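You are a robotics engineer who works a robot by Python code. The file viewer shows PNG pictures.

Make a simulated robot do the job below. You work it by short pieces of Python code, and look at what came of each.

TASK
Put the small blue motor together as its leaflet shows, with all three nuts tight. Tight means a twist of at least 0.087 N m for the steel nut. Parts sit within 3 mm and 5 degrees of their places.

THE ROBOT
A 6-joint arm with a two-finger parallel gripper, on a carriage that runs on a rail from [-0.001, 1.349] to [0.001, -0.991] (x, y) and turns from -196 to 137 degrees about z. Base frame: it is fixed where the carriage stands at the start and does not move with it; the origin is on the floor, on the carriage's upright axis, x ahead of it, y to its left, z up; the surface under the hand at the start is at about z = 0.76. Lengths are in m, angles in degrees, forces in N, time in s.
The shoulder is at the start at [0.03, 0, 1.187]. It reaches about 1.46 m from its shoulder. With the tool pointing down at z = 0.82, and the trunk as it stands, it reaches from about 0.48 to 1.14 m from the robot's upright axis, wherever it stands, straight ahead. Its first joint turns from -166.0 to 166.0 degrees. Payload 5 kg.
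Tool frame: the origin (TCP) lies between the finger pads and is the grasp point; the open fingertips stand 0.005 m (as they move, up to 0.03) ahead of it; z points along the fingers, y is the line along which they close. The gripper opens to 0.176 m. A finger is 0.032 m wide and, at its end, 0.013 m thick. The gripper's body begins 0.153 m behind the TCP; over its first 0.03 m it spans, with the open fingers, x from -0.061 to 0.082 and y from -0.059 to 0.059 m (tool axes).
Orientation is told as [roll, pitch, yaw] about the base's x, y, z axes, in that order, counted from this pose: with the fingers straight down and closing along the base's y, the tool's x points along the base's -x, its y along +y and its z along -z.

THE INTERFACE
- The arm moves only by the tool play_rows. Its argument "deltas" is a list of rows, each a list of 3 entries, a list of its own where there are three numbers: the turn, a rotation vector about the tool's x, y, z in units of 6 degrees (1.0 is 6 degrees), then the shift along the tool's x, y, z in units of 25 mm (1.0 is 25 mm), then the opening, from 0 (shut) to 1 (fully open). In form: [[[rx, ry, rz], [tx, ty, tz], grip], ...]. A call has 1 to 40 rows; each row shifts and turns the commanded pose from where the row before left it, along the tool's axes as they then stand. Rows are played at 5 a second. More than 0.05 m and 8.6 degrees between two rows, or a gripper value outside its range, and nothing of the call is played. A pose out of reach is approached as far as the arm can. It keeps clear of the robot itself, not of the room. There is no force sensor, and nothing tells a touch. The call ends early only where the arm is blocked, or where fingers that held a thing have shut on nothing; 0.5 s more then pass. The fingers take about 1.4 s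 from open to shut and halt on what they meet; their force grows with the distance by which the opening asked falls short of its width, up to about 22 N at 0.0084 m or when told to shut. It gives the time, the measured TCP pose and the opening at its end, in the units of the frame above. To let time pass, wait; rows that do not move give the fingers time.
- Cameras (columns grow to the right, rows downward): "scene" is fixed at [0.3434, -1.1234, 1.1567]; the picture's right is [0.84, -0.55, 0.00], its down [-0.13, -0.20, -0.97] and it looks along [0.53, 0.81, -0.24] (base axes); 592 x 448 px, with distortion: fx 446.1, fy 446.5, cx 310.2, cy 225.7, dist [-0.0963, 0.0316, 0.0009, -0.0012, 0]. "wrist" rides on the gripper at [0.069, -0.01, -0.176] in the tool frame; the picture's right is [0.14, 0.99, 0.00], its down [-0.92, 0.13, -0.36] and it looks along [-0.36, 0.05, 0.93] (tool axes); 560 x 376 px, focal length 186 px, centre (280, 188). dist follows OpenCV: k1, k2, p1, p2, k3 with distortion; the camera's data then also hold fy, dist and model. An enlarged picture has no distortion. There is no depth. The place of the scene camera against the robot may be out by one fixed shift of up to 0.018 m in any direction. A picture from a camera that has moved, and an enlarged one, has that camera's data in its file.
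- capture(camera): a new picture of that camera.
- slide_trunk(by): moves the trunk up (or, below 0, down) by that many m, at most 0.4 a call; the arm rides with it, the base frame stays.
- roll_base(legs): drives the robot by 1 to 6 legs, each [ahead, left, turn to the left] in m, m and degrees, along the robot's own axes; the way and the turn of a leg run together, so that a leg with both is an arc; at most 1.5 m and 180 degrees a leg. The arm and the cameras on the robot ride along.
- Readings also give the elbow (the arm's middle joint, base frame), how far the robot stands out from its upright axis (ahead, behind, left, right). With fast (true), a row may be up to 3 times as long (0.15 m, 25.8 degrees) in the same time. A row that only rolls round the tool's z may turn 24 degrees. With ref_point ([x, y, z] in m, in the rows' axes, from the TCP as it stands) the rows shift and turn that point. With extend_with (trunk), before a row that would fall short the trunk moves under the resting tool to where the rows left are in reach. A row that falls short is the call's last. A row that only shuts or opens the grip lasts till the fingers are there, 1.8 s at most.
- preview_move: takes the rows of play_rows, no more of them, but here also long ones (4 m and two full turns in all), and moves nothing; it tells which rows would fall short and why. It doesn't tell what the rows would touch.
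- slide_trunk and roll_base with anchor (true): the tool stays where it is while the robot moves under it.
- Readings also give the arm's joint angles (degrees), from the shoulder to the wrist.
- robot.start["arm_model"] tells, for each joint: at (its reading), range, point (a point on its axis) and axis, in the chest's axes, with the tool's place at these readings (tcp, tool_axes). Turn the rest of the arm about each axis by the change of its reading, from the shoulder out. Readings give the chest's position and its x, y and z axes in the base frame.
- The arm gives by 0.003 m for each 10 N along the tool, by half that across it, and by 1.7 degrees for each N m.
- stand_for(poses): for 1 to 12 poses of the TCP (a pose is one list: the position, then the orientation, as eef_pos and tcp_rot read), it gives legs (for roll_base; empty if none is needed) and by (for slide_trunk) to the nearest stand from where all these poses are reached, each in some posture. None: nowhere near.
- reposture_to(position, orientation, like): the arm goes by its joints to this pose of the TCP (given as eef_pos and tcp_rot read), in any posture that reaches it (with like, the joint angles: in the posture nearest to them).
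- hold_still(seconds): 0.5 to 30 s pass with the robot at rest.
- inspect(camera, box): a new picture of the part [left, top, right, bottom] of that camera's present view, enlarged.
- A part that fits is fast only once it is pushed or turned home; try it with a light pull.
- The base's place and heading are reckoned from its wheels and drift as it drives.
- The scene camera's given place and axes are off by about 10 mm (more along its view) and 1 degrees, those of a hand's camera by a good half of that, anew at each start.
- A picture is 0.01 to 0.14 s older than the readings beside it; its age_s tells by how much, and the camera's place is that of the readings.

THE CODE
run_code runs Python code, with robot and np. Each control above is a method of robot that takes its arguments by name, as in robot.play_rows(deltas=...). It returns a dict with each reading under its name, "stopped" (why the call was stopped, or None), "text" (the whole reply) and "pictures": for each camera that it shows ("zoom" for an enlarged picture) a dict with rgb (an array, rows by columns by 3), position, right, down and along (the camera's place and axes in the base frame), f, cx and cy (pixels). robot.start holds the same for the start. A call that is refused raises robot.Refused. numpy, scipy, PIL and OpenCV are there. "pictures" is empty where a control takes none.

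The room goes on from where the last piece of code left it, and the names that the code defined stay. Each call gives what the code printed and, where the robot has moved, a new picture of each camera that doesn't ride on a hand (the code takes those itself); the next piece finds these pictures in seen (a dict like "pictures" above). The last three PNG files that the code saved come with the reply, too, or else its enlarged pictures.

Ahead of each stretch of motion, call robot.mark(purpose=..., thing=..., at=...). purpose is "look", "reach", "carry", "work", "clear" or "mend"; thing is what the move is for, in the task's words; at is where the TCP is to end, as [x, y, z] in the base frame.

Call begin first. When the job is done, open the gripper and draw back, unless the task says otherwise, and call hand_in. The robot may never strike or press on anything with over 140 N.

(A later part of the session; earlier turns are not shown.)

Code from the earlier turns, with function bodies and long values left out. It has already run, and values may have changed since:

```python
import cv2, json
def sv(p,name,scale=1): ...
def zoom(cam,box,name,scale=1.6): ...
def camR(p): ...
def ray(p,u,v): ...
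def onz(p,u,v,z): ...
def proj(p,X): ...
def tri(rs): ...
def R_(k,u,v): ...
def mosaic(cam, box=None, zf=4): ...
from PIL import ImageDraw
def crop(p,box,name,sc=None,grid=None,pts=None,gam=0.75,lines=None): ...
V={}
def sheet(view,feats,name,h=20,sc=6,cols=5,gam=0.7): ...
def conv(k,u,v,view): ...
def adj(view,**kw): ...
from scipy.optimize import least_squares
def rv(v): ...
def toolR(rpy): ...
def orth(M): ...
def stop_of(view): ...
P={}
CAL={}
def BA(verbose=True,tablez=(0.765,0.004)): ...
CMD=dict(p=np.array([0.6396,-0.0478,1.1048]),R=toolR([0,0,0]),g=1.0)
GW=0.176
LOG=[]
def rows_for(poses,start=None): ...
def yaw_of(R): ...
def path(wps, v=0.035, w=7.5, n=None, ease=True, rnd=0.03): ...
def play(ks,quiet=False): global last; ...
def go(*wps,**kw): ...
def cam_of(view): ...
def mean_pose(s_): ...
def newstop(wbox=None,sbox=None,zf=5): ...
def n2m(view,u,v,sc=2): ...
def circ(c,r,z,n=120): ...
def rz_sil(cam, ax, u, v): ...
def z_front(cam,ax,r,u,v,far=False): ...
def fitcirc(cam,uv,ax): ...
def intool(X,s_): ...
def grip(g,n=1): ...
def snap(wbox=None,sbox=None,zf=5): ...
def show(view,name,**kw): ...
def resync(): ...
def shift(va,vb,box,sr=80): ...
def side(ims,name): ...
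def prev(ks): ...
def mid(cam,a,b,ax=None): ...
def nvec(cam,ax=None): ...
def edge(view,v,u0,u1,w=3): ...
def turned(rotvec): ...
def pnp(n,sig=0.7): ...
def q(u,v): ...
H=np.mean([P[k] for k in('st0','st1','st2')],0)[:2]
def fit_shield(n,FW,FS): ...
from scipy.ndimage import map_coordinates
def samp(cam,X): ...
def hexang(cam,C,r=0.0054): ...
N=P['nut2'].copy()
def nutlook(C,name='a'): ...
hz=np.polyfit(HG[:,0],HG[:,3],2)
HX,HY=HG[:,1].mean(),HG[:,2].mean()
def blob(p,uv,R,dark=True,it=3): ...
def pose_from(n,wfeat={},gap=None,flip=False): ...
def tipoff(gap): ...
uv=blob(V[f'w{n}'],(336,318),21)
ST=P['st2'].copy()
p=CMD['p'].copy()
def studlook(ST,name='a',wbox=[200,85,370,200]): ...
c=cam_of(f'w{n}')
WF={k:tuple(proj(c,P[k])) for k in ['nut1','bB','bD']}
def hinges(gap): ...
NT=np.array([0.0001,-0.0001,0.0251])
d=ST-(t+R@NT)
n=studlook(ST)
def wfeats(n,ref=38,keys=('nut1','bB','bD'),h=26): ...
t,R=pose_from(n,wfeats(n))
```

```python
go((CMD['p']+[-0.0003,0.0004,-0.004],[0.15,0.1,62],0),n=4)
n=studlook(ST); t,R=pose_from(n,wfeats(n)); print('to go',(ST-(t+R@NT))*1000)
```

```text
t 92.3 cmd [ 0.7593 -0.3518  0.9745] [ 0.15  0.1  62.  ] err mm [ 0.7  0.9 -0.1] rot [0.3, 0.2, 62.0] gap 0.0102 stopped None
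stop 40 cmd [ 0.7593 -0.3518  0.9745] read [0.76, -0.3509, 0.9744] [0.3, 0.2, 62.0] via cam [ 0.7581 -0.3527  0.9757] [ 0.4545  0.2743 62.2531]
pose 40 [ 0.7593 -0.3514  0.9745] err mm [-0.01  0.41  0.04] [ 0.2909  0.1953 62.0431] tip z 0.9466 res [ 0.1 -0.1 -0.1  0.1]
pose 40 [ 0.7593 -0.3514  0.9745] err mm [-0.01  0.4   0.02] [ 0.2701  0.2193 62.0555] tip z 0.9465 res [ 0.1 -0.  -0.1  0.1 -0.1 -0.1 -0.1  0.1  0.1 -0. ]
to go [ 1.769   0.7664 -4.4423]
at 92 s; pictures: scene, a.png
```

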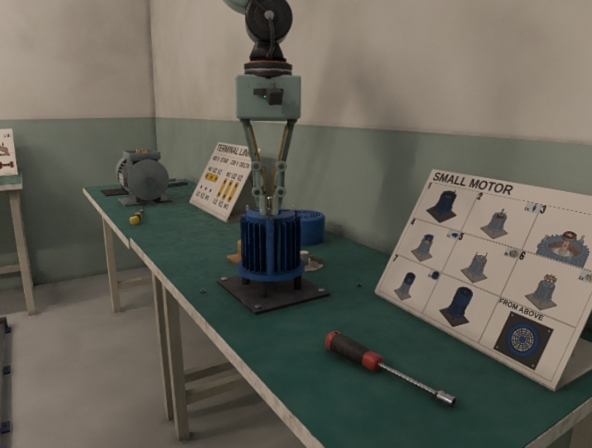

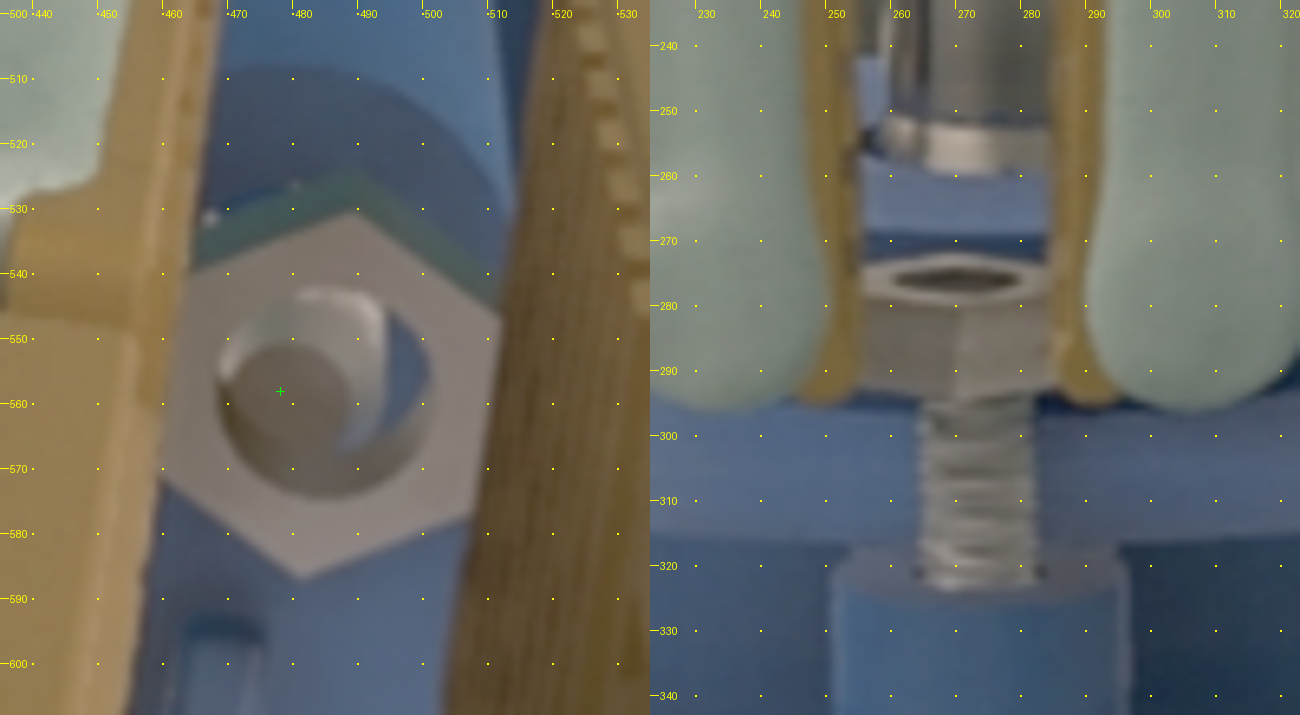

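```python
go((CMD['p']+[0.0013,0.0005,0.0008],None,0),n=2)
n=studlook(ST); t,R=pose_from(n,wfeats(n)); print('to go',(ST-(t+R@NT))*1000); print(last['joint angles'])
```

```text
t 93.0 cmd [ 0.7606 -0.3513  0.9753] [ 0.15  0.1  62.  ] err mm [ 0.7 -0.7 -1.3] rot [0.3, 0.3, 62.0] gap 0.0102 stopped None
stop 41 cmd [ 0.7606 -0.3513  0.9753] read [0.7613, -0.352, 0.974] [0.3, 0.3, 62.0] via cam [ 0.7593 -0.3535  0.9761] [ 0.3583  0.2766 62.2188]
pose 41 [ 0.7604 -0.3517  0.9746] err mm [-0.2  -0.48 -0.75] [ 0.3052  0.2626 62.0313] tip z 0.9466 res [-0.   0.2  0.  -0.2]
pose 41 [ 0.7607 -0.3512  0.9744] err mm [ 0.07  0.12 -0.89] [ 0.3457  0.2755 62.0676] tip z 0.9464 res [-0.   0.2 -0.1 -0.1 -0.2 -0.1 -0.1  0.1  0.3  0. ]
to go [ 0.424   0.5569 -4.3256]
[25.6, 42.7, 0.0, 96.7, -0.4, 41.1, -87.3]
at 93 s; pictures: scene, a.png
```

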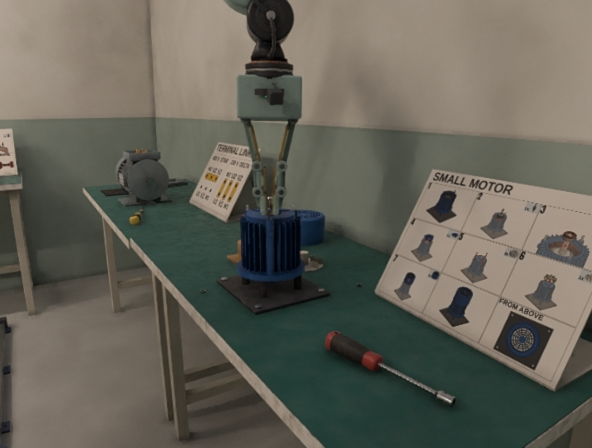

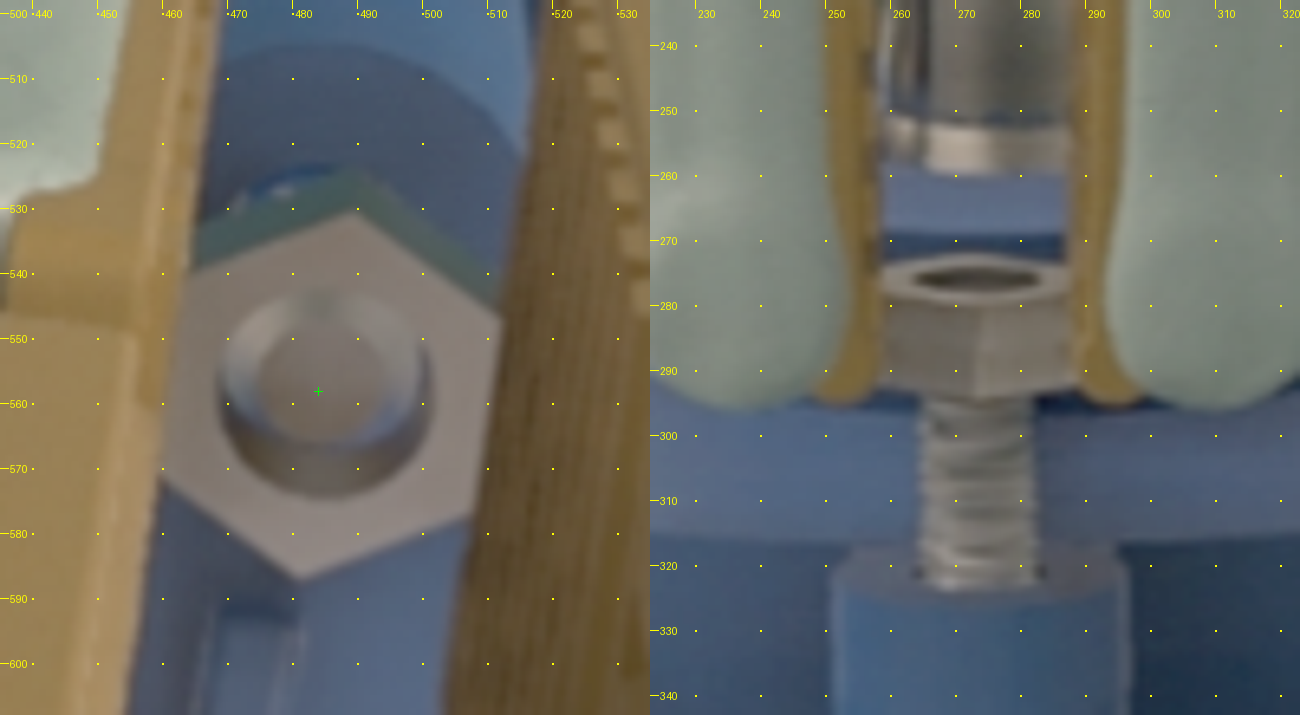

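```python
def rawplay(rows,quiet=False):
    global last
    last=robot.play_rows(deltas=rows)
    p,R=CMD['p'].copy(),CMD['R'].copy(); y=CMD['rpy'][2]
    for r_,t_,g in rows:
        p=p+R@np.array(t_)*0.025; R=R@rv(np.radians(np.array(r_)*6.)); y-=r_[2]*6
    e=yaw_of(R); e[2]+=360*np.round((y-e[2])/360); CMD.update(p=p,R=R,rpy=e,g=rows[-1][2])
    LOG.append((dict(CMD),{k:v for k,v in last.items() if k!='pictures'}))
    if not quiet or last['stopped']: print('t',last['t'],'cmd',CMD['p'],np.round(CMD['rpy'],1),'err mm',np.round((np.array(last['eef_pos'])-CMD['p'])*1000,1),'rot',last['tcp_rot'],'gap',last['finger_gap'],'J6',last['joint angles'][6],'stopped',last['stopped'])
    return last
def spinrows(deg,dz,g,step=24,dxy=(0,0),R=None):
    n=int(np.ceil(abs(deg)/step-1e-9)); R=(CMD['R'] if R is None else R).copy(); rows=[]
    for i in range(n):
        t=R.T@np.array([dxy[0],dxy[1],0])/n+[0,0,dz/n]
        rows.append([[0,0,deg/n/6],(t/0.025).tolist(),g/GW]); R=R@rv([0,0,np.radians(deg/n)])
    return rows
robot.mark(purpose='work',thing='first nut',at=[ST[0],ST[1],0.965])
go((CMD['p']+[0.0003,0.0005,-0.0016],None,0),n=2)
n=studlook(ST,'a'); t,R=pose_from(n,wfeats(n)); print('to go',(ST-(t+R@NT))*1000)
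rawplay(spinrows(180,0.0005,0,step=18))
def studlook(ST,name='a',wbox=[200,85,370,200],flip=None):
    cs=dict(cam_of('s0')); u,v=proj(cs,ST); u=u/5+100; v=v/5
    flip=(CMD['R'][:,0]@(cs['position']-ST))<0
    n=snap(wbox,[int(u)-45,int(v)-48,int(u)+45,int(v)+20],zf=6); pose_from(n,flip=flip)
    wf=wfeats(n,keys=('bB','bD'))
    if wf: pose_from(n,wf,flip=flip)
    cs=cam_of(f's{n}'); cw=cam_of(f'w{n}'); u,v=proj(cs,ST); a,b=cw['cx']+10,cw['cy']-70
    side([crop(V[f'w{n}'],[a-55,b-50,a+45,b+60],None,grid=10,sc=6.5,gam=.6,pts=[proj(cw,ST)]),crop(V[f's{n}'],[u-50,v-55,u+50,v+55],None,grid=10,sc=6.5,gam=.6)],name)
    t,R=CAL['pose'][n]; print('to go',(ST-(t+R@NT))*1000)
    return n
n=studlook(ST,'b')
```

```text
t 93.6 cmd [ 0.7609 -0.3508  0.9737] [ 0.15  0.1  62.  ] err mm [ 1.8  0.7 -1.1] rot [0.3, 0.3, 62.0] gap 0.0102 stopped None
stop 42 cmd [ 0.7609 -0.3508  0.9737] read [0.7627, -0.3501, 0.9726] [0.3, 0.3, 62.0] via cam [ 0.7618 -0.3516  0.9737] [ 0.2814  0.2754 62.1973]
pose 42 [ 0.7614 -0.3501  0.9732] err mm [ 0.44  0.62 -0.55] [ 0.2872  0.2628 62.0276] tip z 0.9452 res [ 0.1  0.1 -0.  -0.1]
pose 42 [ 0.7613 -0.3501  0.9731] err mm [ 0.4   0.63 -0.58] [ 0.3269  0.2983 62.0633] tip z 0.9451 res [ 0.   0.2 -0.1 -0.  -0.1 -0.2 -0.   0.1  0.3  0. ]
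to go [-0.2078 -0.4428 -3.0376]
t 96.1 cmd [ 0.7609 -0.3508  0.9732] [  -0.1   -0.1 -118. ] err mm [-0.4 -0.1 -3.9] rot [-0.4, 0.0, -117.7] gap 0.0102 J6 92.0 stopped None
stop 43 cmd [ 0.7609 -0.3508  0.9732] read [0.7605, -0.3509, 0.9693] [-0.4, 0.0, -117.7] via cam [ 0.7602 -0.3505  0.9723] [  -0.4283    0.0188 -117.6249]
pose 43 [ 0.7613 -0.3511  0.971 ] err mm [ 0.34 -0.37 -2.16] [  -0.3573   -0.0144 -117.734 ] tip z 0.9431 res [-0.   0.1 -0.  -0.1]
pose 43 [ 0.7612 -0.3511  0.971 ] err mm [ 0.29 -0.35 -2.17] [  -0.4367   -0.0222 -117.7212] tip z 0.9431 res [-0.1  0.2 -0.1 -0.1 -0.2 -0. ]
to go [-0.0266  0.1354 -0.9455]
at 96 s; pictures: scene, a.png, b.png
```

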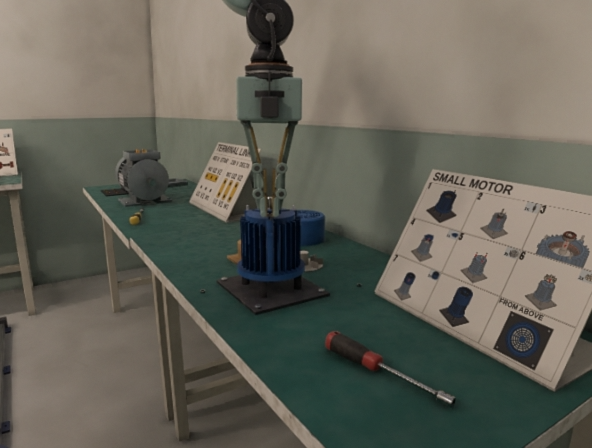

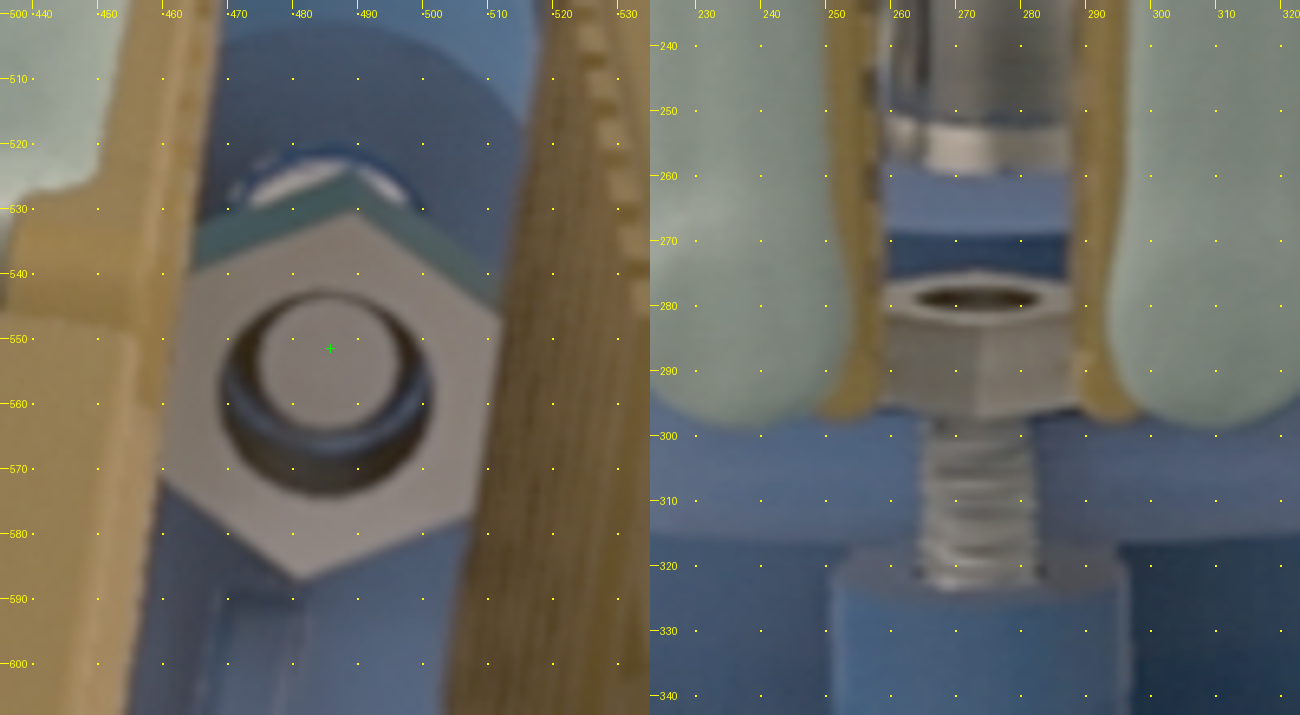

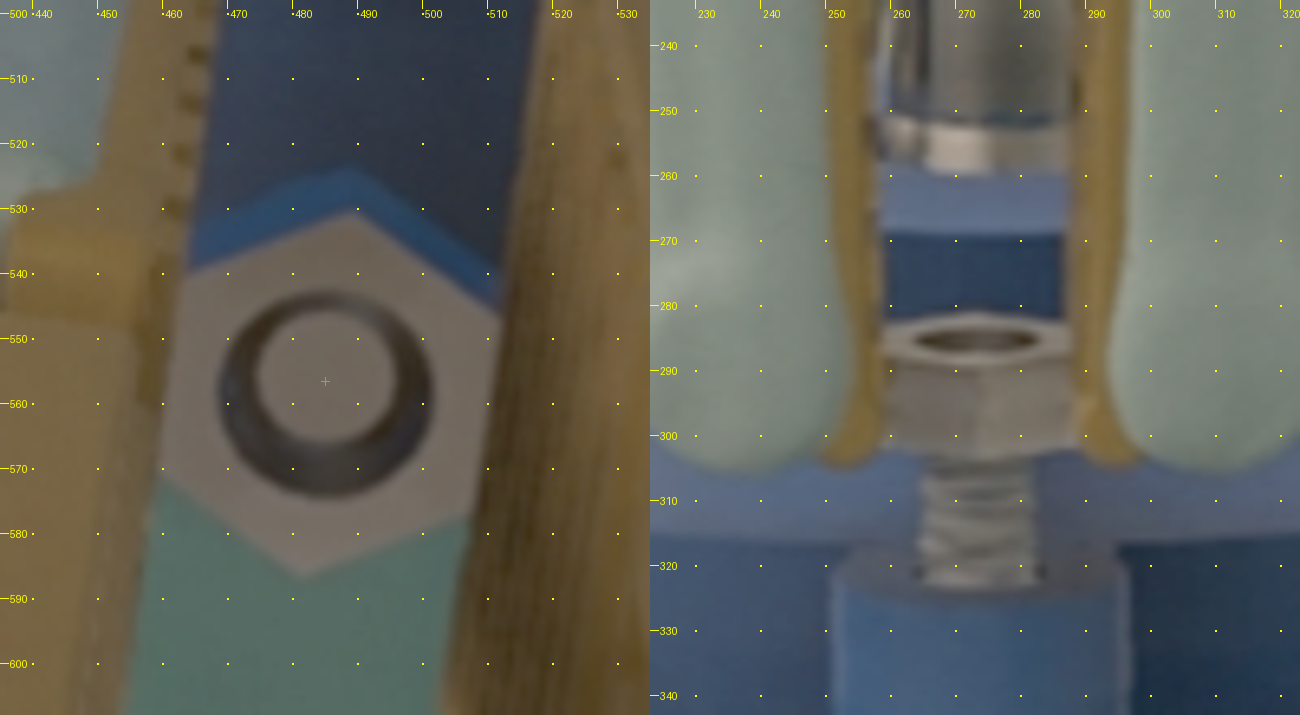

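```python
def G(g): return [[[0,0,0],[0,0,0],g/GW]]
rawplay(spinrows(60,0.0012,0,step=20)+G(0.017)+spinrows(-300,0,0.017))
def wlook(name='a'):
    n=snap([235,140,328,202],None,zf=6); cw=cam_of(f'w{n}'); a,b=cw['cx']+10,cw['cy']-70
    return n,cw
def studlook(ST,name='a',wbox=[200,85,370,200]):
    cs=dict(cam_of('s0')); u,v=proj(cs,ST); u=u/5+100; v=v/5
    flip=(CMD['R'][:,0]@(cs['position']-ST))<0
    n=snap(wbox,[int(u)-45,int(v)-48,int(u)+45,int(v)+20],zf=6); pose_from(n,flip=flip)
    wf=wfeats(n,keys=('bB','bD'))
    if wf: pose_from(n,wf,flip=flip)
    cs=cam_of(f's{n}'); cw=cam_of(f'w{n}'); u,v=proj(cs,ST); a,b=cw['cx']+10,cw['cy']-70
    side([crop(V[f'w{n}'],[a-55,b-50,a+45,b+60],None,grid=10,sc=6,gam=.6,pts=[proj(cw,ST)]),crop(V[f's{n}'],[u-70,v-50,u+70,v+60],None,grid=10,sc=6,gam=.6)],name)
    t,R=CAL['pose'][n]; print('to go',(ST-(t+R@NT))*1000)
    return n
n=studlook(ST,'a'); cs=cam_of(f's{n}'); t,R=CAL['pose'][n]
show(f's{n}','b',pts=proj(cs,t+hinges(last['finger_gap'])@R.T))
```

```text
t 101.1 cmd [ 0.7609 -0.3508  0.972 ] [  0.2  -0.1 122. ] err mm [-0.1  0.7 -2.1] rot [0.4, 0.1, 122.5] gap 0.0175 J6 -147.5 stopped None
stop 44 cmd [ 0.7609 -0.3508  0.972 ] read [0.7608, -0.3501, 0.9699] [0.4, 0.1, 122.5] via cam [ 0.7613 -0.3513  0.9728] [  0.3517   0.0808 122.6341]
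pose 44 [ 0.7626 -0.3472  0.9696] err mm [ 1.72  3.52 -2.44] [  0.4181   0.0612 123.4561] tip z 0.9409 res [-7.4  0.4  7.8 -0.4]
pose 44 [ 0.7611 -0.3497  0.9701] err mm [ 0.22  1.08 -1.86] [  0.5906  -0.1101 123.4398] tip z 0.9415 res [-7.7  0.2  7.8 -0.3  0.3  0.4]
to go [-0.0637 -0.9475 -0.062 ]
at 101 s; pictures: scene, a.png, b.png
```

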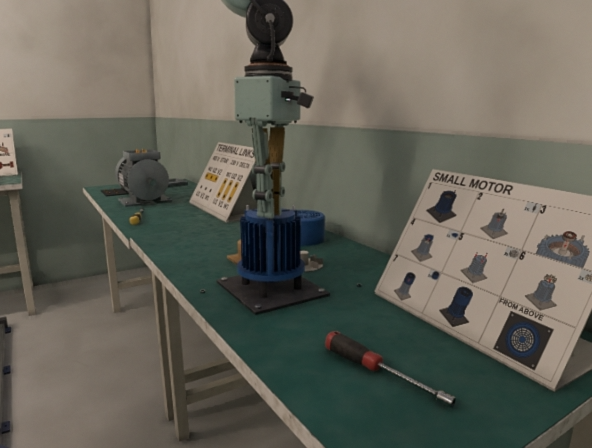

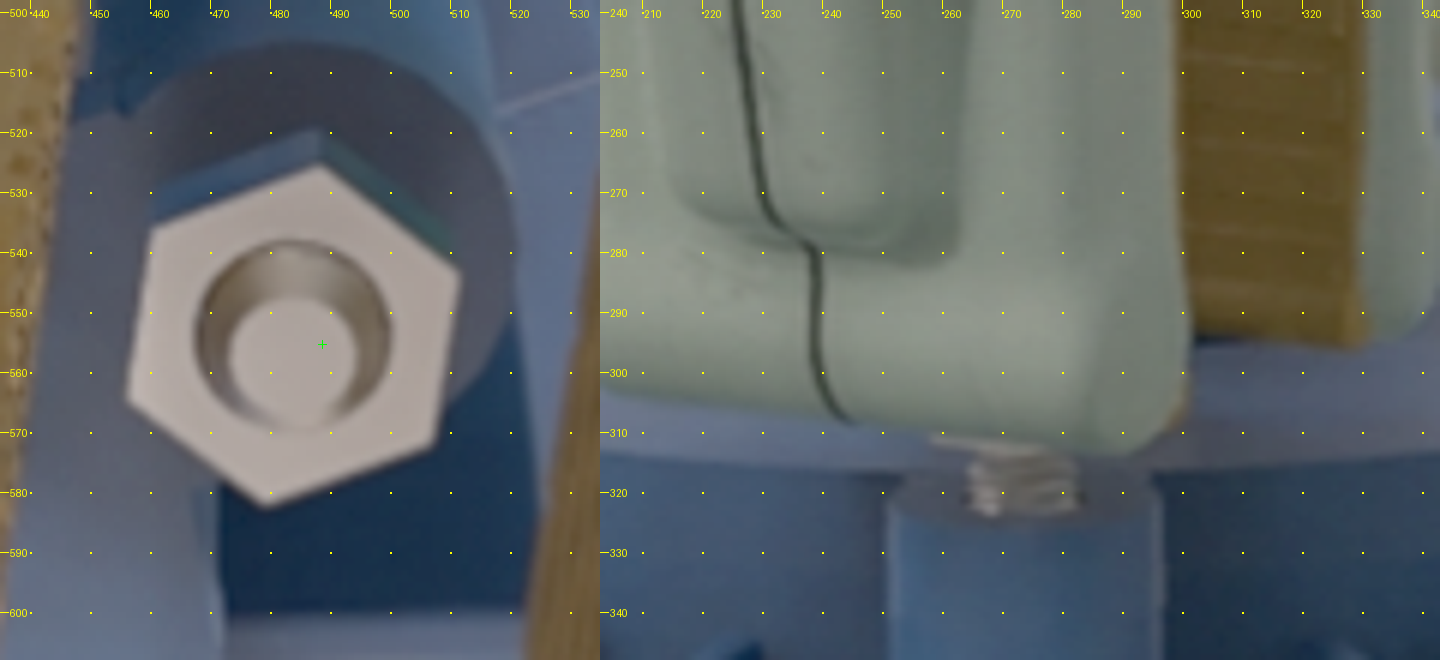

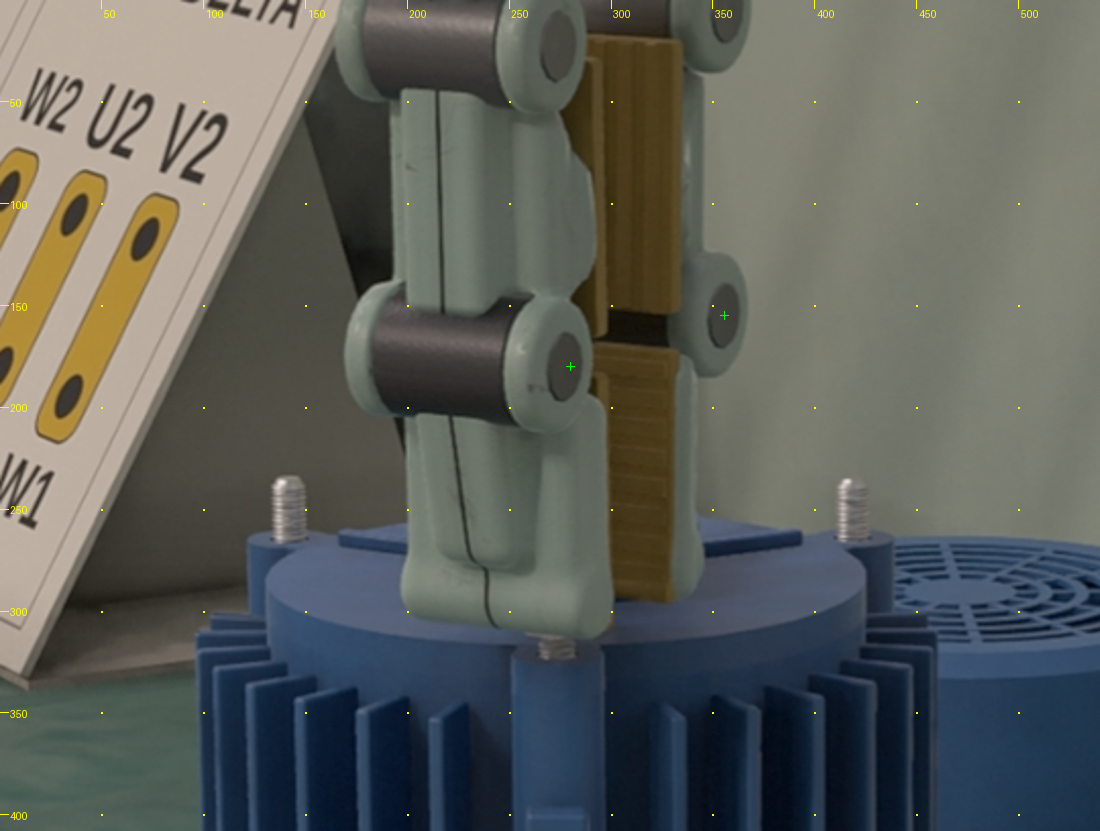

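```python
def hinge_uv(cs,X,R):
    g=(np.arange(-40,41))*0.00025; Y=X+g[:,None,None]*R[:,2]+g[None,:,None]*R[:,1]
    uv=proj(cs,Y); a=map_coordinates(cs['rgb'][...,1].astype(float),[uv[...,1]-.5,uv[...,0]-.5],order=1)
    u,v=blob(dict(rgb=np.stack([a]*3,-1)),(40.5,40.5),28,it=6)
    return proj(cs,X+0.00025*((v-40.5)*R[:,2]+(u-40.5)*R[:,1]))
def pose_from(n,wfeat={},gap=None,flip=False,quiet=False):
    gap=last['finger_gap'] if gap is None else gap
    cs=cam_of(f's{n}'); t0,R0_=mean_pose(n); hs=hinges(gap)*([-1,1,1] if flip else 1)
    uv=np.array([hinge_uv(cs,x,R0_) for x in t0+hs@R0_.T]); p=V.get(f'w{n}')
    def f(x):
        t=t0+x[:3]; R=rv(x[3:])@R0_; r=[x[:3]/0.0012,x[3:]/0.002,(proj(cs,t+hs@R.T)-uv).ravel()/0.5]
        C,RC=t+R@CAL['TM'],R@CAL['RM']
        for k,q_ in wfeat.items():
            q=(P[k]-C)@RC; r.append((np.array([p['cx']+p['f']*q[0]/q[2],p['cy']+p['f']*q[1]/q[2]])-q_)/0.6)
        return np.concatenate(r)
    s_=least_squares(f,np.zeros(6),x_scale=.001); CAL['pose'][n]=(t0+s_.x[:3],rv(s_.x[3:])@R0_); t=CAL['pose'][n][0]
    if not quiet: print('pose',n,t,'err mm',np.round((t-CMD['p'])*1000,2),np.round(yaw_of(CAL['pose'][n][1]),2),'tip z',round(t[2]-tipoff(gap),4),'res',np.round(s_.fun[6:]*.5,1))
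    return CAL['pose'][n]
def studlook(ST,name='a',wbox=[200,85,370,200]):
    cs=dict(cam_of('s0')); u,v=proj(cs,ST); u=u/5+100; v=v/5
    flip=(CMD['R'][:,0]@(cs['position']-ST))<0
    n=snap(wbox,[int(u)-45,int(v)-48,int(u)+45,int(v)+20],zf=6); pose_from(n,flip=flip,quiet=True)
    pose_from(n,wfeats(n,keys=('bB','bD')),flip=flip)
    cs=cam_of(f's{n}'); cw=cam_of(f'w{n}'); u,v=proj(cs,ST); a,b=cw['cx']+10,cw['cy']-70
    im=crop(V[f's{n}'],[u-70,v-50,u+70,v+60],None,sc=6,gam=.6); d=ImageDraw.Draw(im)
    for zz in range(934,951):
        x,y=(proj(cs,[ST[0],ST[1],zz/1000])-[int(u-70),int(v-50)])*6; d.line([(x-(5 if zz%5==0 else 1),y),(x+(5 if zz%5==0 else 1),y)],fill='lime')
        if zz%5==0: d.text((x+110,y-5),str(zz),fill='yellow')
    side([crop(V[f'w{n}'],[a-55,b-50,a+45,b+60],None,grid=10,sc=6,gam=.6,pts=[proj(cw,ST)]),im],name)
    t,R=CAL['pose'][n]; print('to go',(ST-(t+R@NT))[:2]*1000)
    return n
pose_from(44,dict(st2=(483.8,558)))
rawplay([[[0,0,0],[0,0,0.002/0.025],0.017/GW]]+G(0)+spinrows(240,0.00067,0))
n=studlook(ST)
```

```text
pose 44 [ 0.7605 -0.3506  0.9702] err mm [-0.43  0.16 -1.85] [  0.34   0.15 122.45] tip z 0.9415 res [ 0.2  0.2  0.5 -0.1 -0.1 -0.5]
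t 104.9 cmd [ 0.7609 -0.3508  0.9693] [  -0.2   -0.1 -118. ] err mm [ 1.1  0.9 -0.7] rot [-0.1, 0.0, -118.3] gap 0.0095 J6 92.7 stopped None
stop 45 cmd [ 0.7609 -0.3508  0.9693] read [0.762, -0.3499, 0.9686] [-0.1, 0.0, -118.3] via cam [ 0.7604 -0.348   0.9702] [  -0.1344    0.0045 -118.0825]
pose 45 [ 0.7611 -0.3508  0.9685] err mm [ 0.15 -0.05 -0.81] [  -0.12   -0.07 -118.23] tip z 0.9406 res [ 0.7  0.2 -0.7 -0.2 -0.1  0.1]
to go [ 0.0123 -0.0765]
at 105 s; pictures: scene, a.png
```

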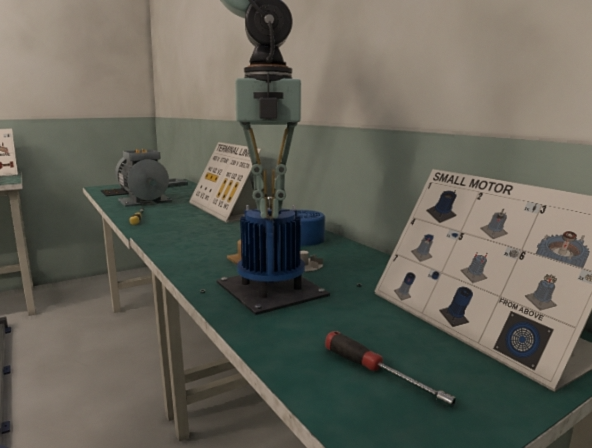

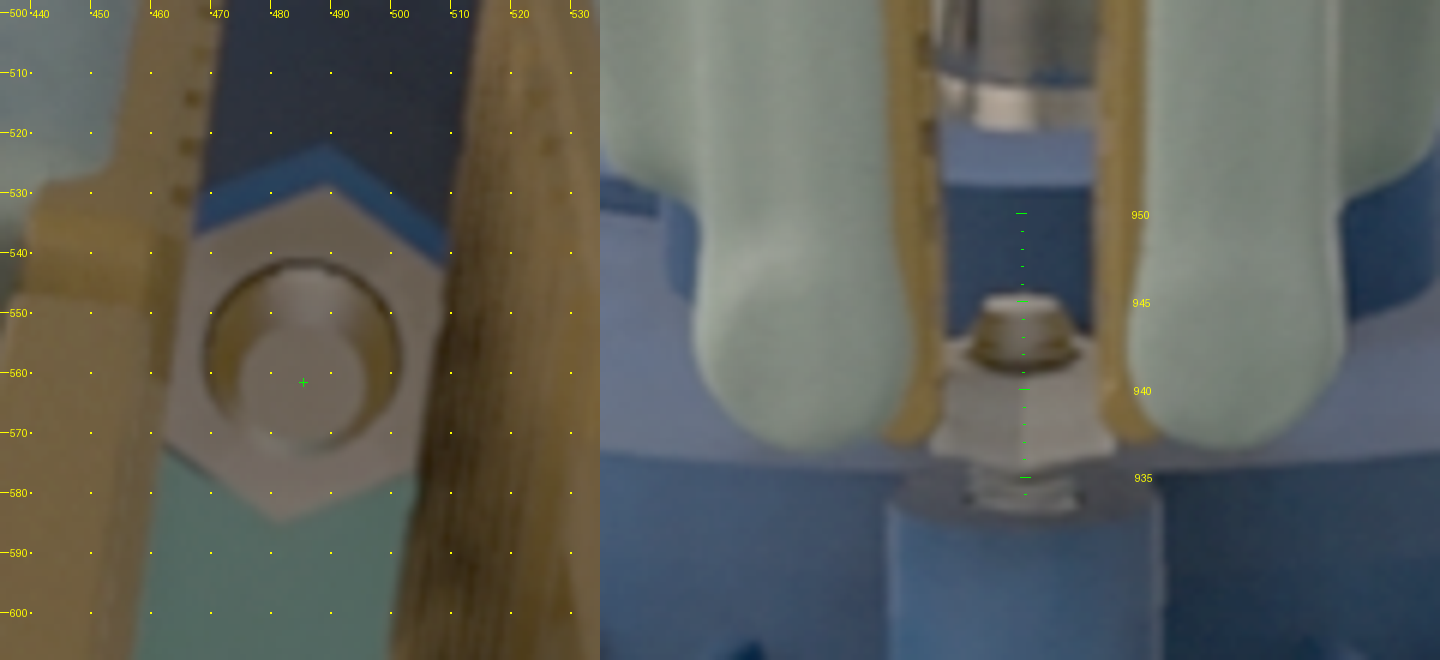

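```python
rawplay(spinrows(60,0.0002,0,step=20)+G(0.016)+spinrows(-300,0.0013,0.016))
n=studlook(ST,'a')
rawplay(G(0)+spinrows(300,0.00085,0))
n=studlook(ST,'b')
```

```text
t 109.7 cmd [ 0.7609 -0.3508  0.9678] [  0.2  -0.1 122. ] err mm [ 0.9 -0.7 -3.7] rot [0.3, 0.0, 122.4] gap 0.016 J6 -147.6 stopped None
stop 46 cmd [ 0.7609 -0.3508  0.9678] read [0.7618, -0.3515, 0.9641] [0.3, 0.0, 122.4] via cam [ 0.7608 -0.352   0.9658] [  0.1507   0.0436 122.5728]
pose 46 [ 0.7607 -0.3507  0.9657] err mm [-0.22  0.04 -2.16] [  0.22   0.05 122.45] tip z 0.9372 res [ 0.1  0.1  0.  -0.1  0.1 -0.3 -0.2  0.1]
to go [0.2235 0.0684]
t 114.0 cmd [ 0.7609 -0.3508  0.967 ] [   0.    -0.2 -178. ] err mm [ 0.4  0.9 -2.6] rot [-0.2, -0.4, -177.9] gap 0.0101 J6 152.6 stopped None
stop 47 cmd [ 0.7609 -0.3508  0.967 ] read [0.7613, -0.3499, 0.9644] [-0.2, -0.4, -177.9] via cam [ 0.7628 -0.3488  0.9656] [  -0.1161   -0.3992 -177.7922]
pose 47 [ 0.7614 -0.351   0.9649] err mm [ 0.49 -0.22 -2.09] [  -0.16   -0.48 -177.89] tip z 0.9369 res [-0.2  0.2 -0.  -0.2 -0.1  0.2]
to go [-0.2989  0.0574]
at 114 s; pictures: scene, a.png, b.png
```

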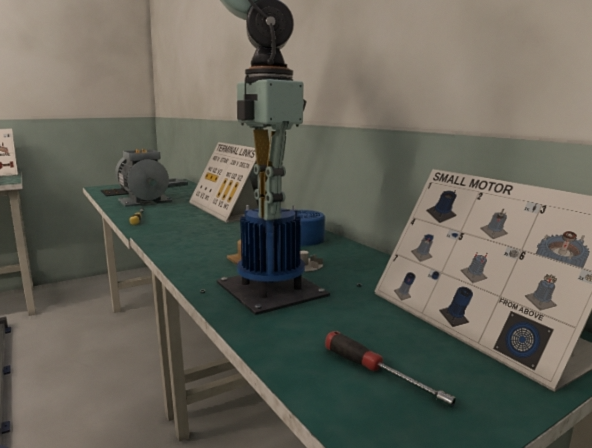

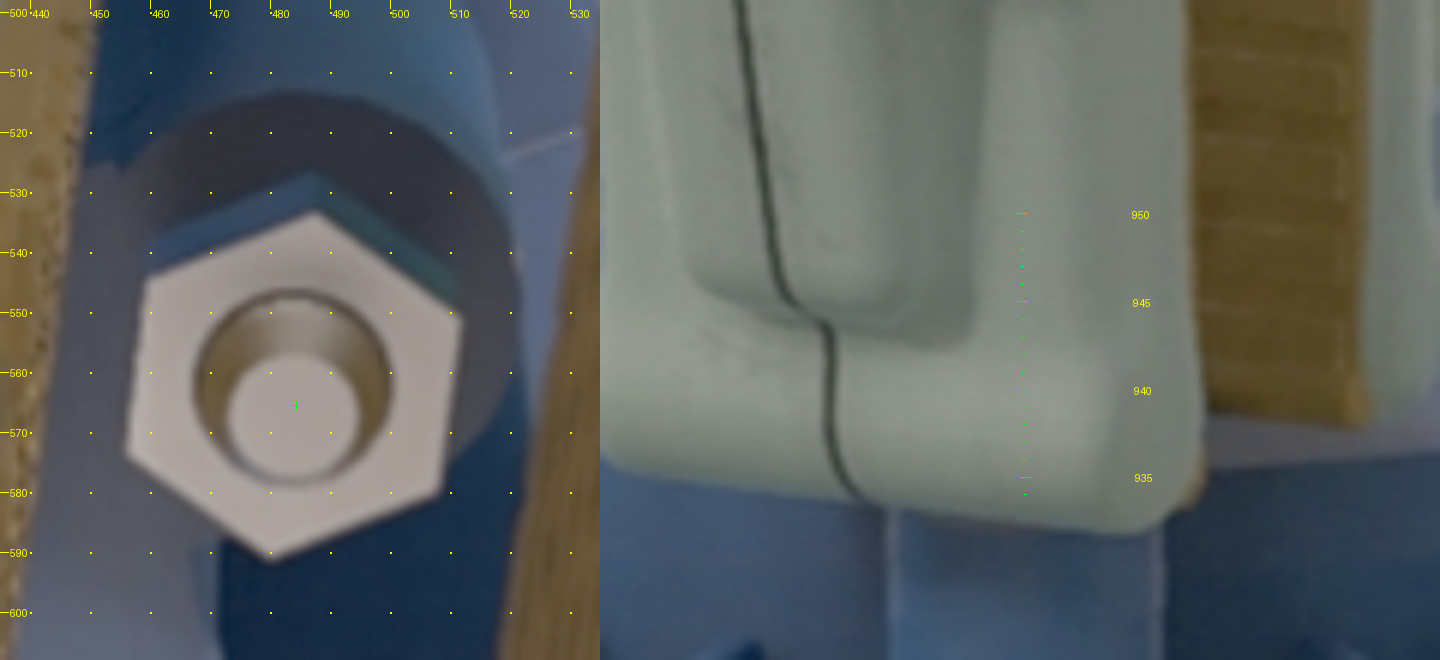

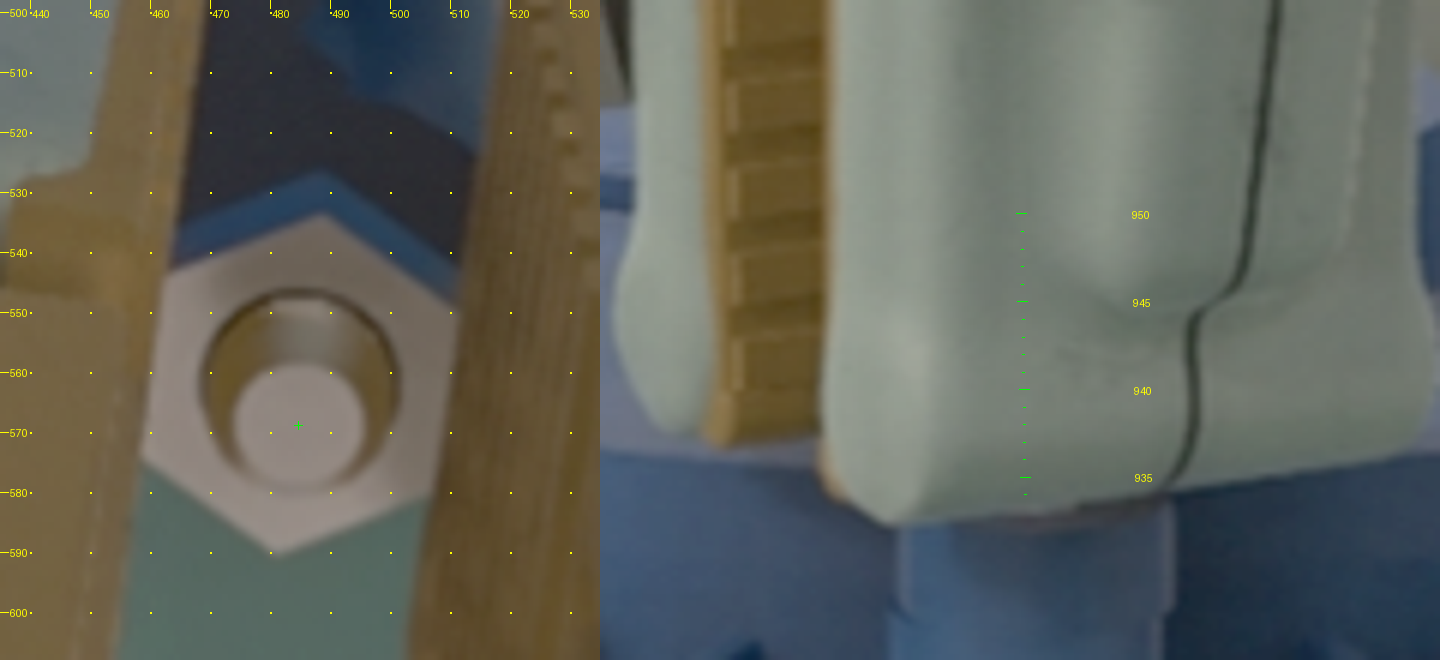

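```python
def stroke(deg=300,dz=0.0,back=300,lift=0.0,dzb=0.0,step=24,gap=0.016):
    rows=[[[0,0,0],[0,0,-lift/0.025],gap/GW]] if lift else []
    rawplay(rows+G(gap)+spinrows(-back,dzb,gap)+([[[0,0,0],[0,0,lift/0.025],gap/GW]] if lift else [])+G(0)+spinrows(deg,dz,0,step=step))
stroke(dz=0.0002)
n=studlook(ST,'a')
stroke(deg=240,dz=0.0004)
n=studlook(ST,'b')
```

```text
t 123.1 cmd [ 0.7609 -0.3508  0.9668] [   0.    -0.2 -178. ] err mm [ 0.4 -0.3 -2.2] rot [0.2, 0.0, -178.1] gap 0.0101 J6 152.6 stopped None
stop 48 cmd [ 0.7609 -0.3508  0.9668] read [0.7613, -0.3511, 0.9646] [0.2, 0.0, -178.1] via cam [ 0.7613 -0.3491  0.9665] [   0.062    -0.0371 -177.9204]
pose 48 [ 0.7611 -0.3507  0.9649] err mm [ 0.21  0.02 -1.88] [   0.04   -0.21 -178.  ] tip z 0.9369 res [-0.5 -0.   0.2  0.1 -0.2  0.2]
to go [-0.1426 -0.1017]
t 131.2 cmd [ 0.7609 -0.3508  0.9664] [  -0.1   -0.1 -118. ] err mm [ 1.6  1.3 -0.2] rot [0.0, -0.3, -118.4] gap 0.0054 J6 93.1 stopped None
stop 49 cmd [ 0.7609 -0.3508  0.9664] read [0.7625, -0.3495, 0.9662] [0.0, -0.3, -118.4] via cam [ 0.7588 -0.3497  0.9671] [   0.0309   -0.2185 -118.2805]
pose 49 [ 0.7611 -0.3508  0.9668] err mm [ 0.16 -0.07  0.45] [  -0.08   -0.27 -118.3 ] tip z 0.9394 res [-1.2  0.2  1.1 -0.1 -0.1 -0. ]
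to go [0.0373 0.028 ]
at 131 s; pictures: scene, a.png, b.png
```

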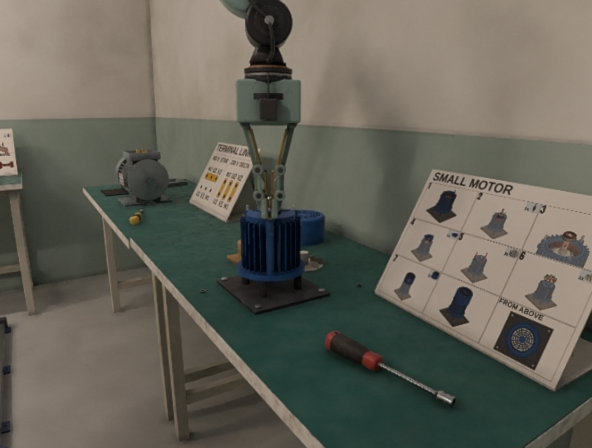

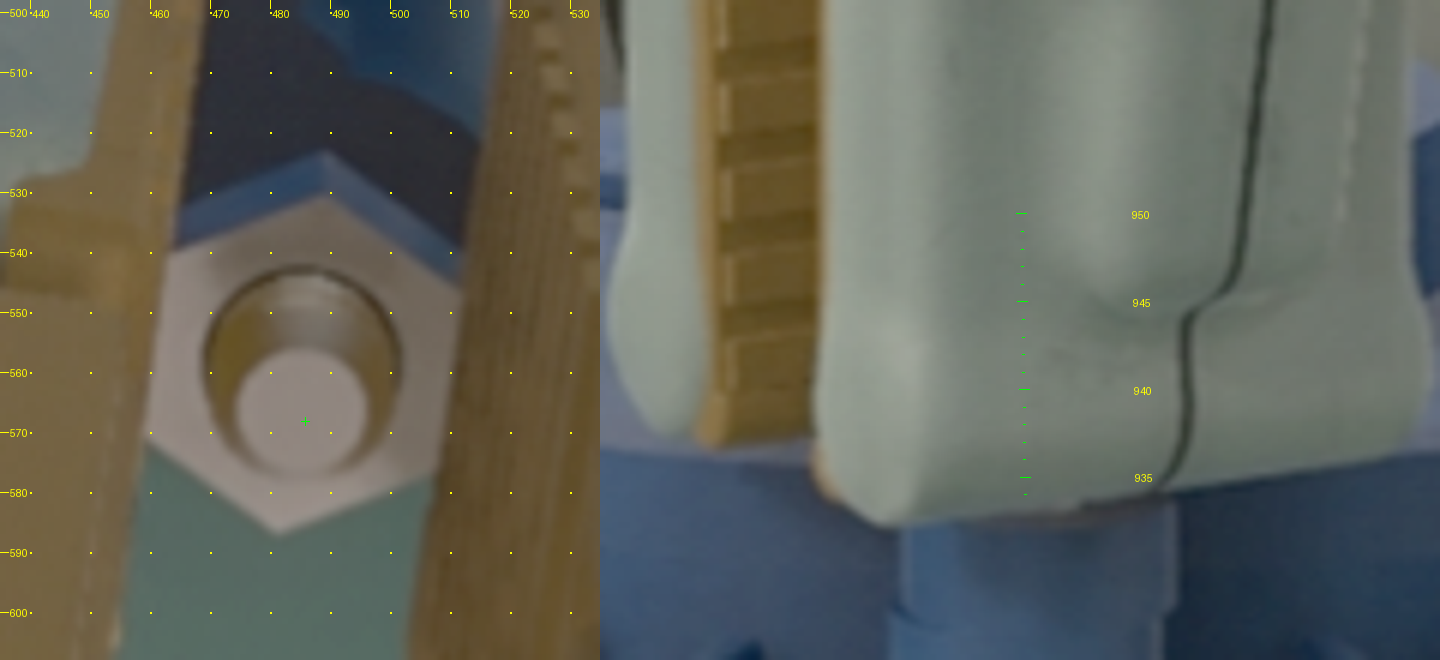

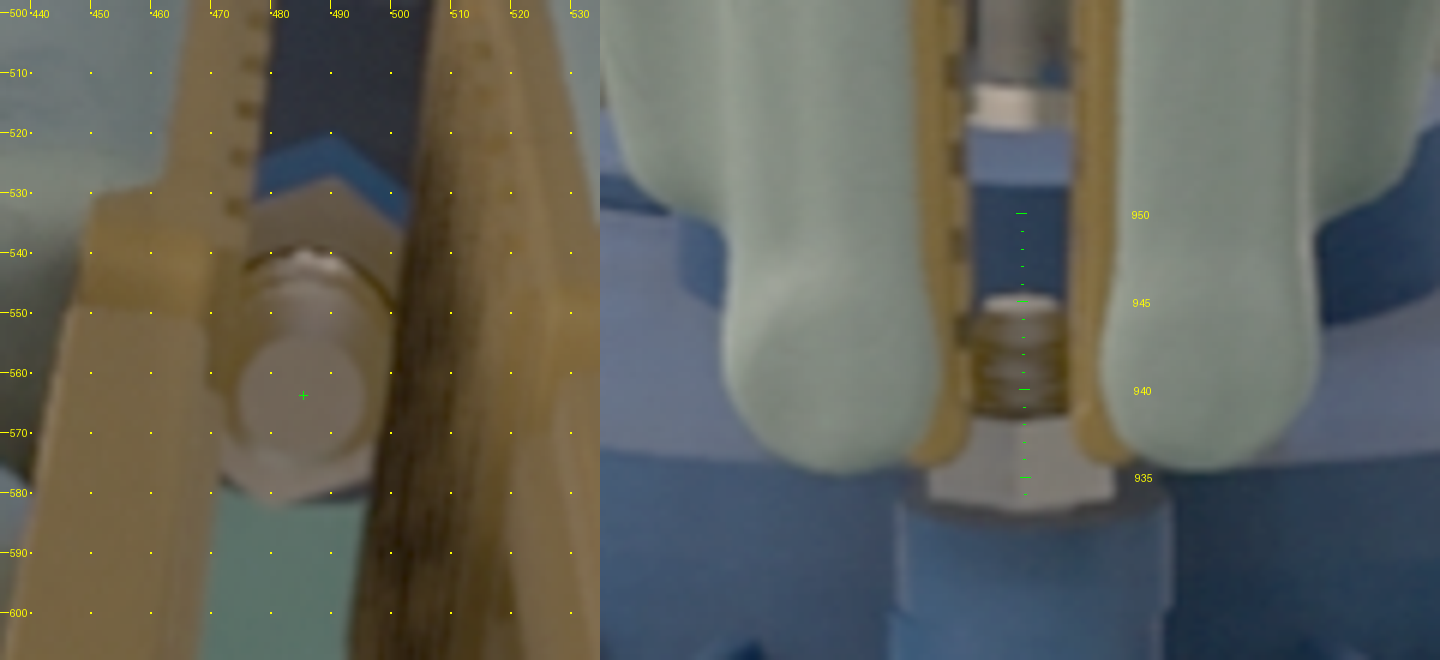

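```python
def avg_zoom(cam,box,k=6):
    ps=[robot.inspect(camera=cam,box=box)['pictures']['zoom'] for _ in range(k)]
    p=dict(ps[0]); p['rgb']=np.mean([np.asarray(q['rgb'],float) for q in ps],0); return p
def scam(p):
    p=dict(p); RC=CAL['RS']; p.update(position=CAL['TS'],right=RC[:,0],down=RC[:,1],along=RC[:,2]); return p
def closeup(X,name,half=9,lines=None,gam=.55):
    u,v=proj(cam_of('s0'),X); u=u/5+100; v=v/5
    p=scam(avg_zoom('scene',[int(u-half*1.33),int(v-half),int(u+half*1.33),int(v+half)]))
    im=crop(p,[0,0,592,450],name,sc=1.8,grid=50,gam=gam,lines=None if lines is None else [proj(p,L) for L in lines]); return p
p1=closeup(np.r_[ST[:2],.937],'a',lines=[circ(ST,.0078,.934,24)]); print(p1['f'])
rb=np.r_[H+0.048*np.array([1,0]),.935]
p2=closeup(rb,'b',lines=[np.array([np.r_[H+[r_,-0.00125],z_] for r_ in(.03,.04,.048) for z_ in(.934,.9365)])])
```

```text
6387.6
at 131 s; pictures: a.png, b.png
```

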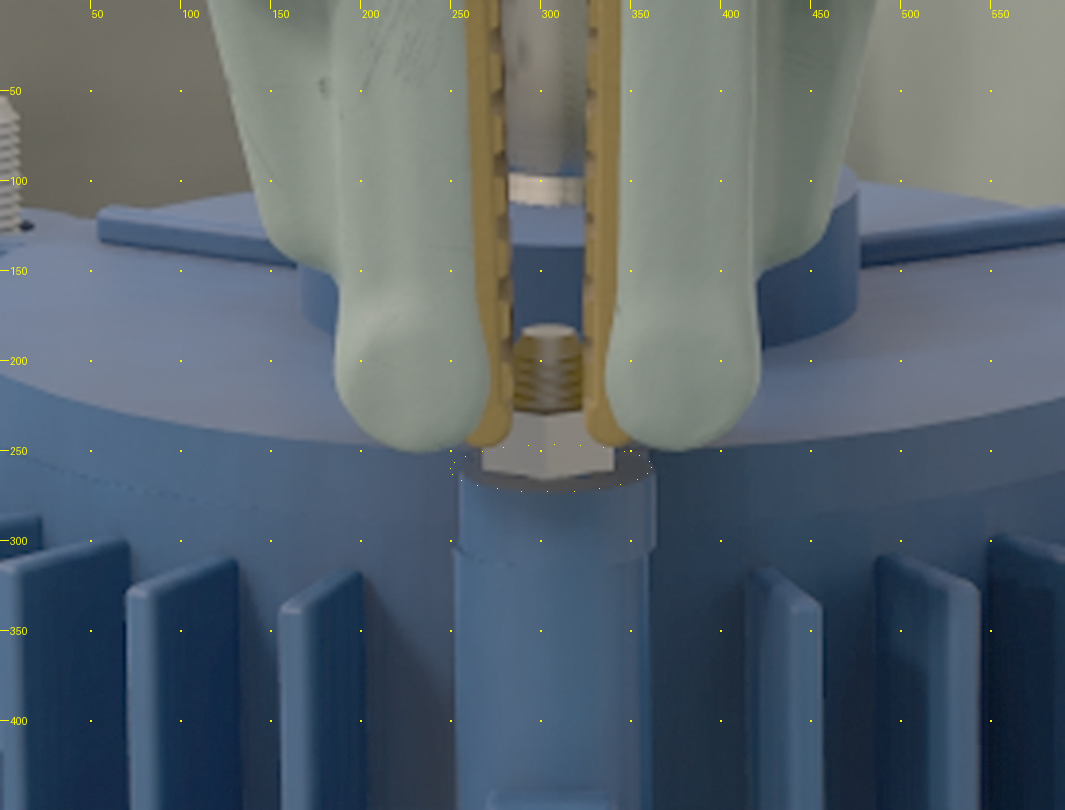

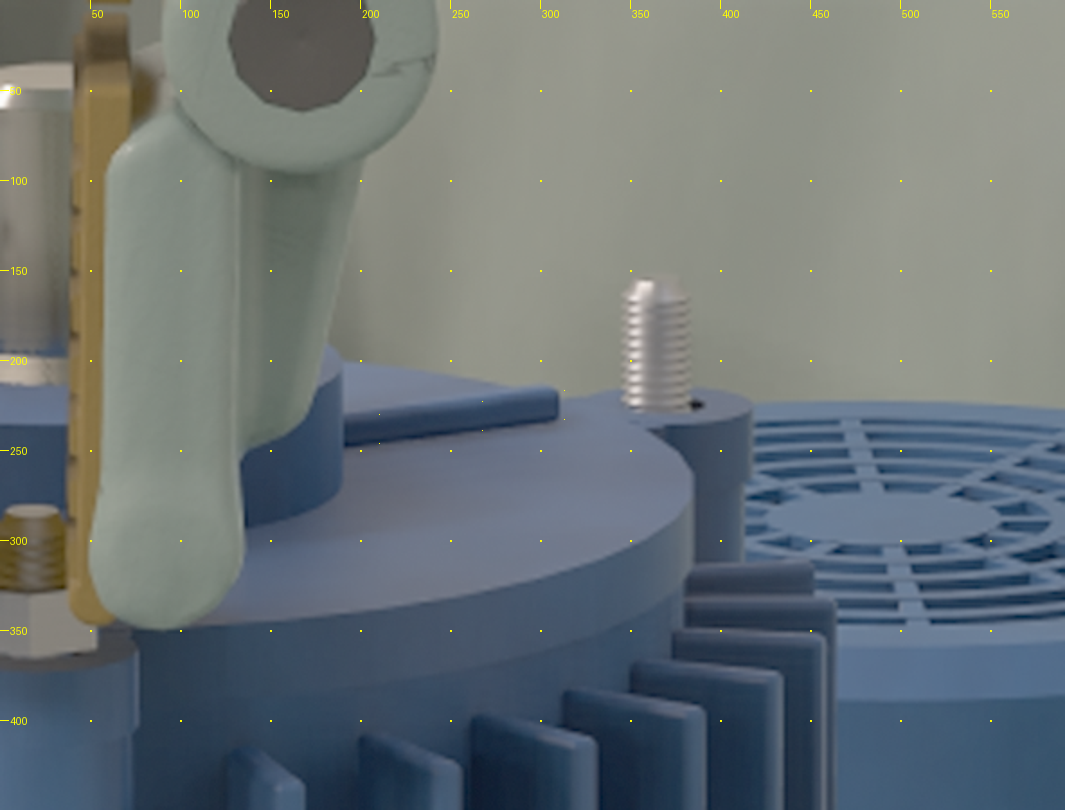

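```python
def DZ(dz,g): return [[[0,0,0],[0,0,dz/0.025],g/GW]]
rawplay(DZ(-0.0016,0.0155)+G(0.0155)+spinrows(-180,0,0.0155)+DZ(0.0006,0.0083)+G(0.0083)+G(0.0083)+spinrows(180,0,0.0083))
n=studlook(ST,'a'); p1=closeup(np.r_[ST[:2],.937],'b',half=6)
```

```text
t 137.4 cmd [ 0.7609 -0.3508  0.9674] [  -0.2   -0.1 -118. ] err mm [-0.1 -0.2 -2.5] rot [-0.4, -0.2, -118.1] gap 0.0095 J6 92.8 stopped None
stop 50 cmd [ 0.7609 -0.3508  0.9674] read [0.7608, -0.351, 0.9649] [-0.4, -0.2, -118.1] via cam [ 0.7605 -0.3488  0.9671] [  -0.4665   -0.212  -117.9289]
pose 50 [ 0.7612 -0.3508  0.9662] err mm [ 0.28 -0.   -1.17] [  -0.42   -0.17 -118.03] tip z 0.9383 res [-0.8  0.2  0.7 -0.1 -0.1 -0.1]
to go [ 0.0243 -0.1468]
at 137 s; pictures: scene, a.png, b.png
```

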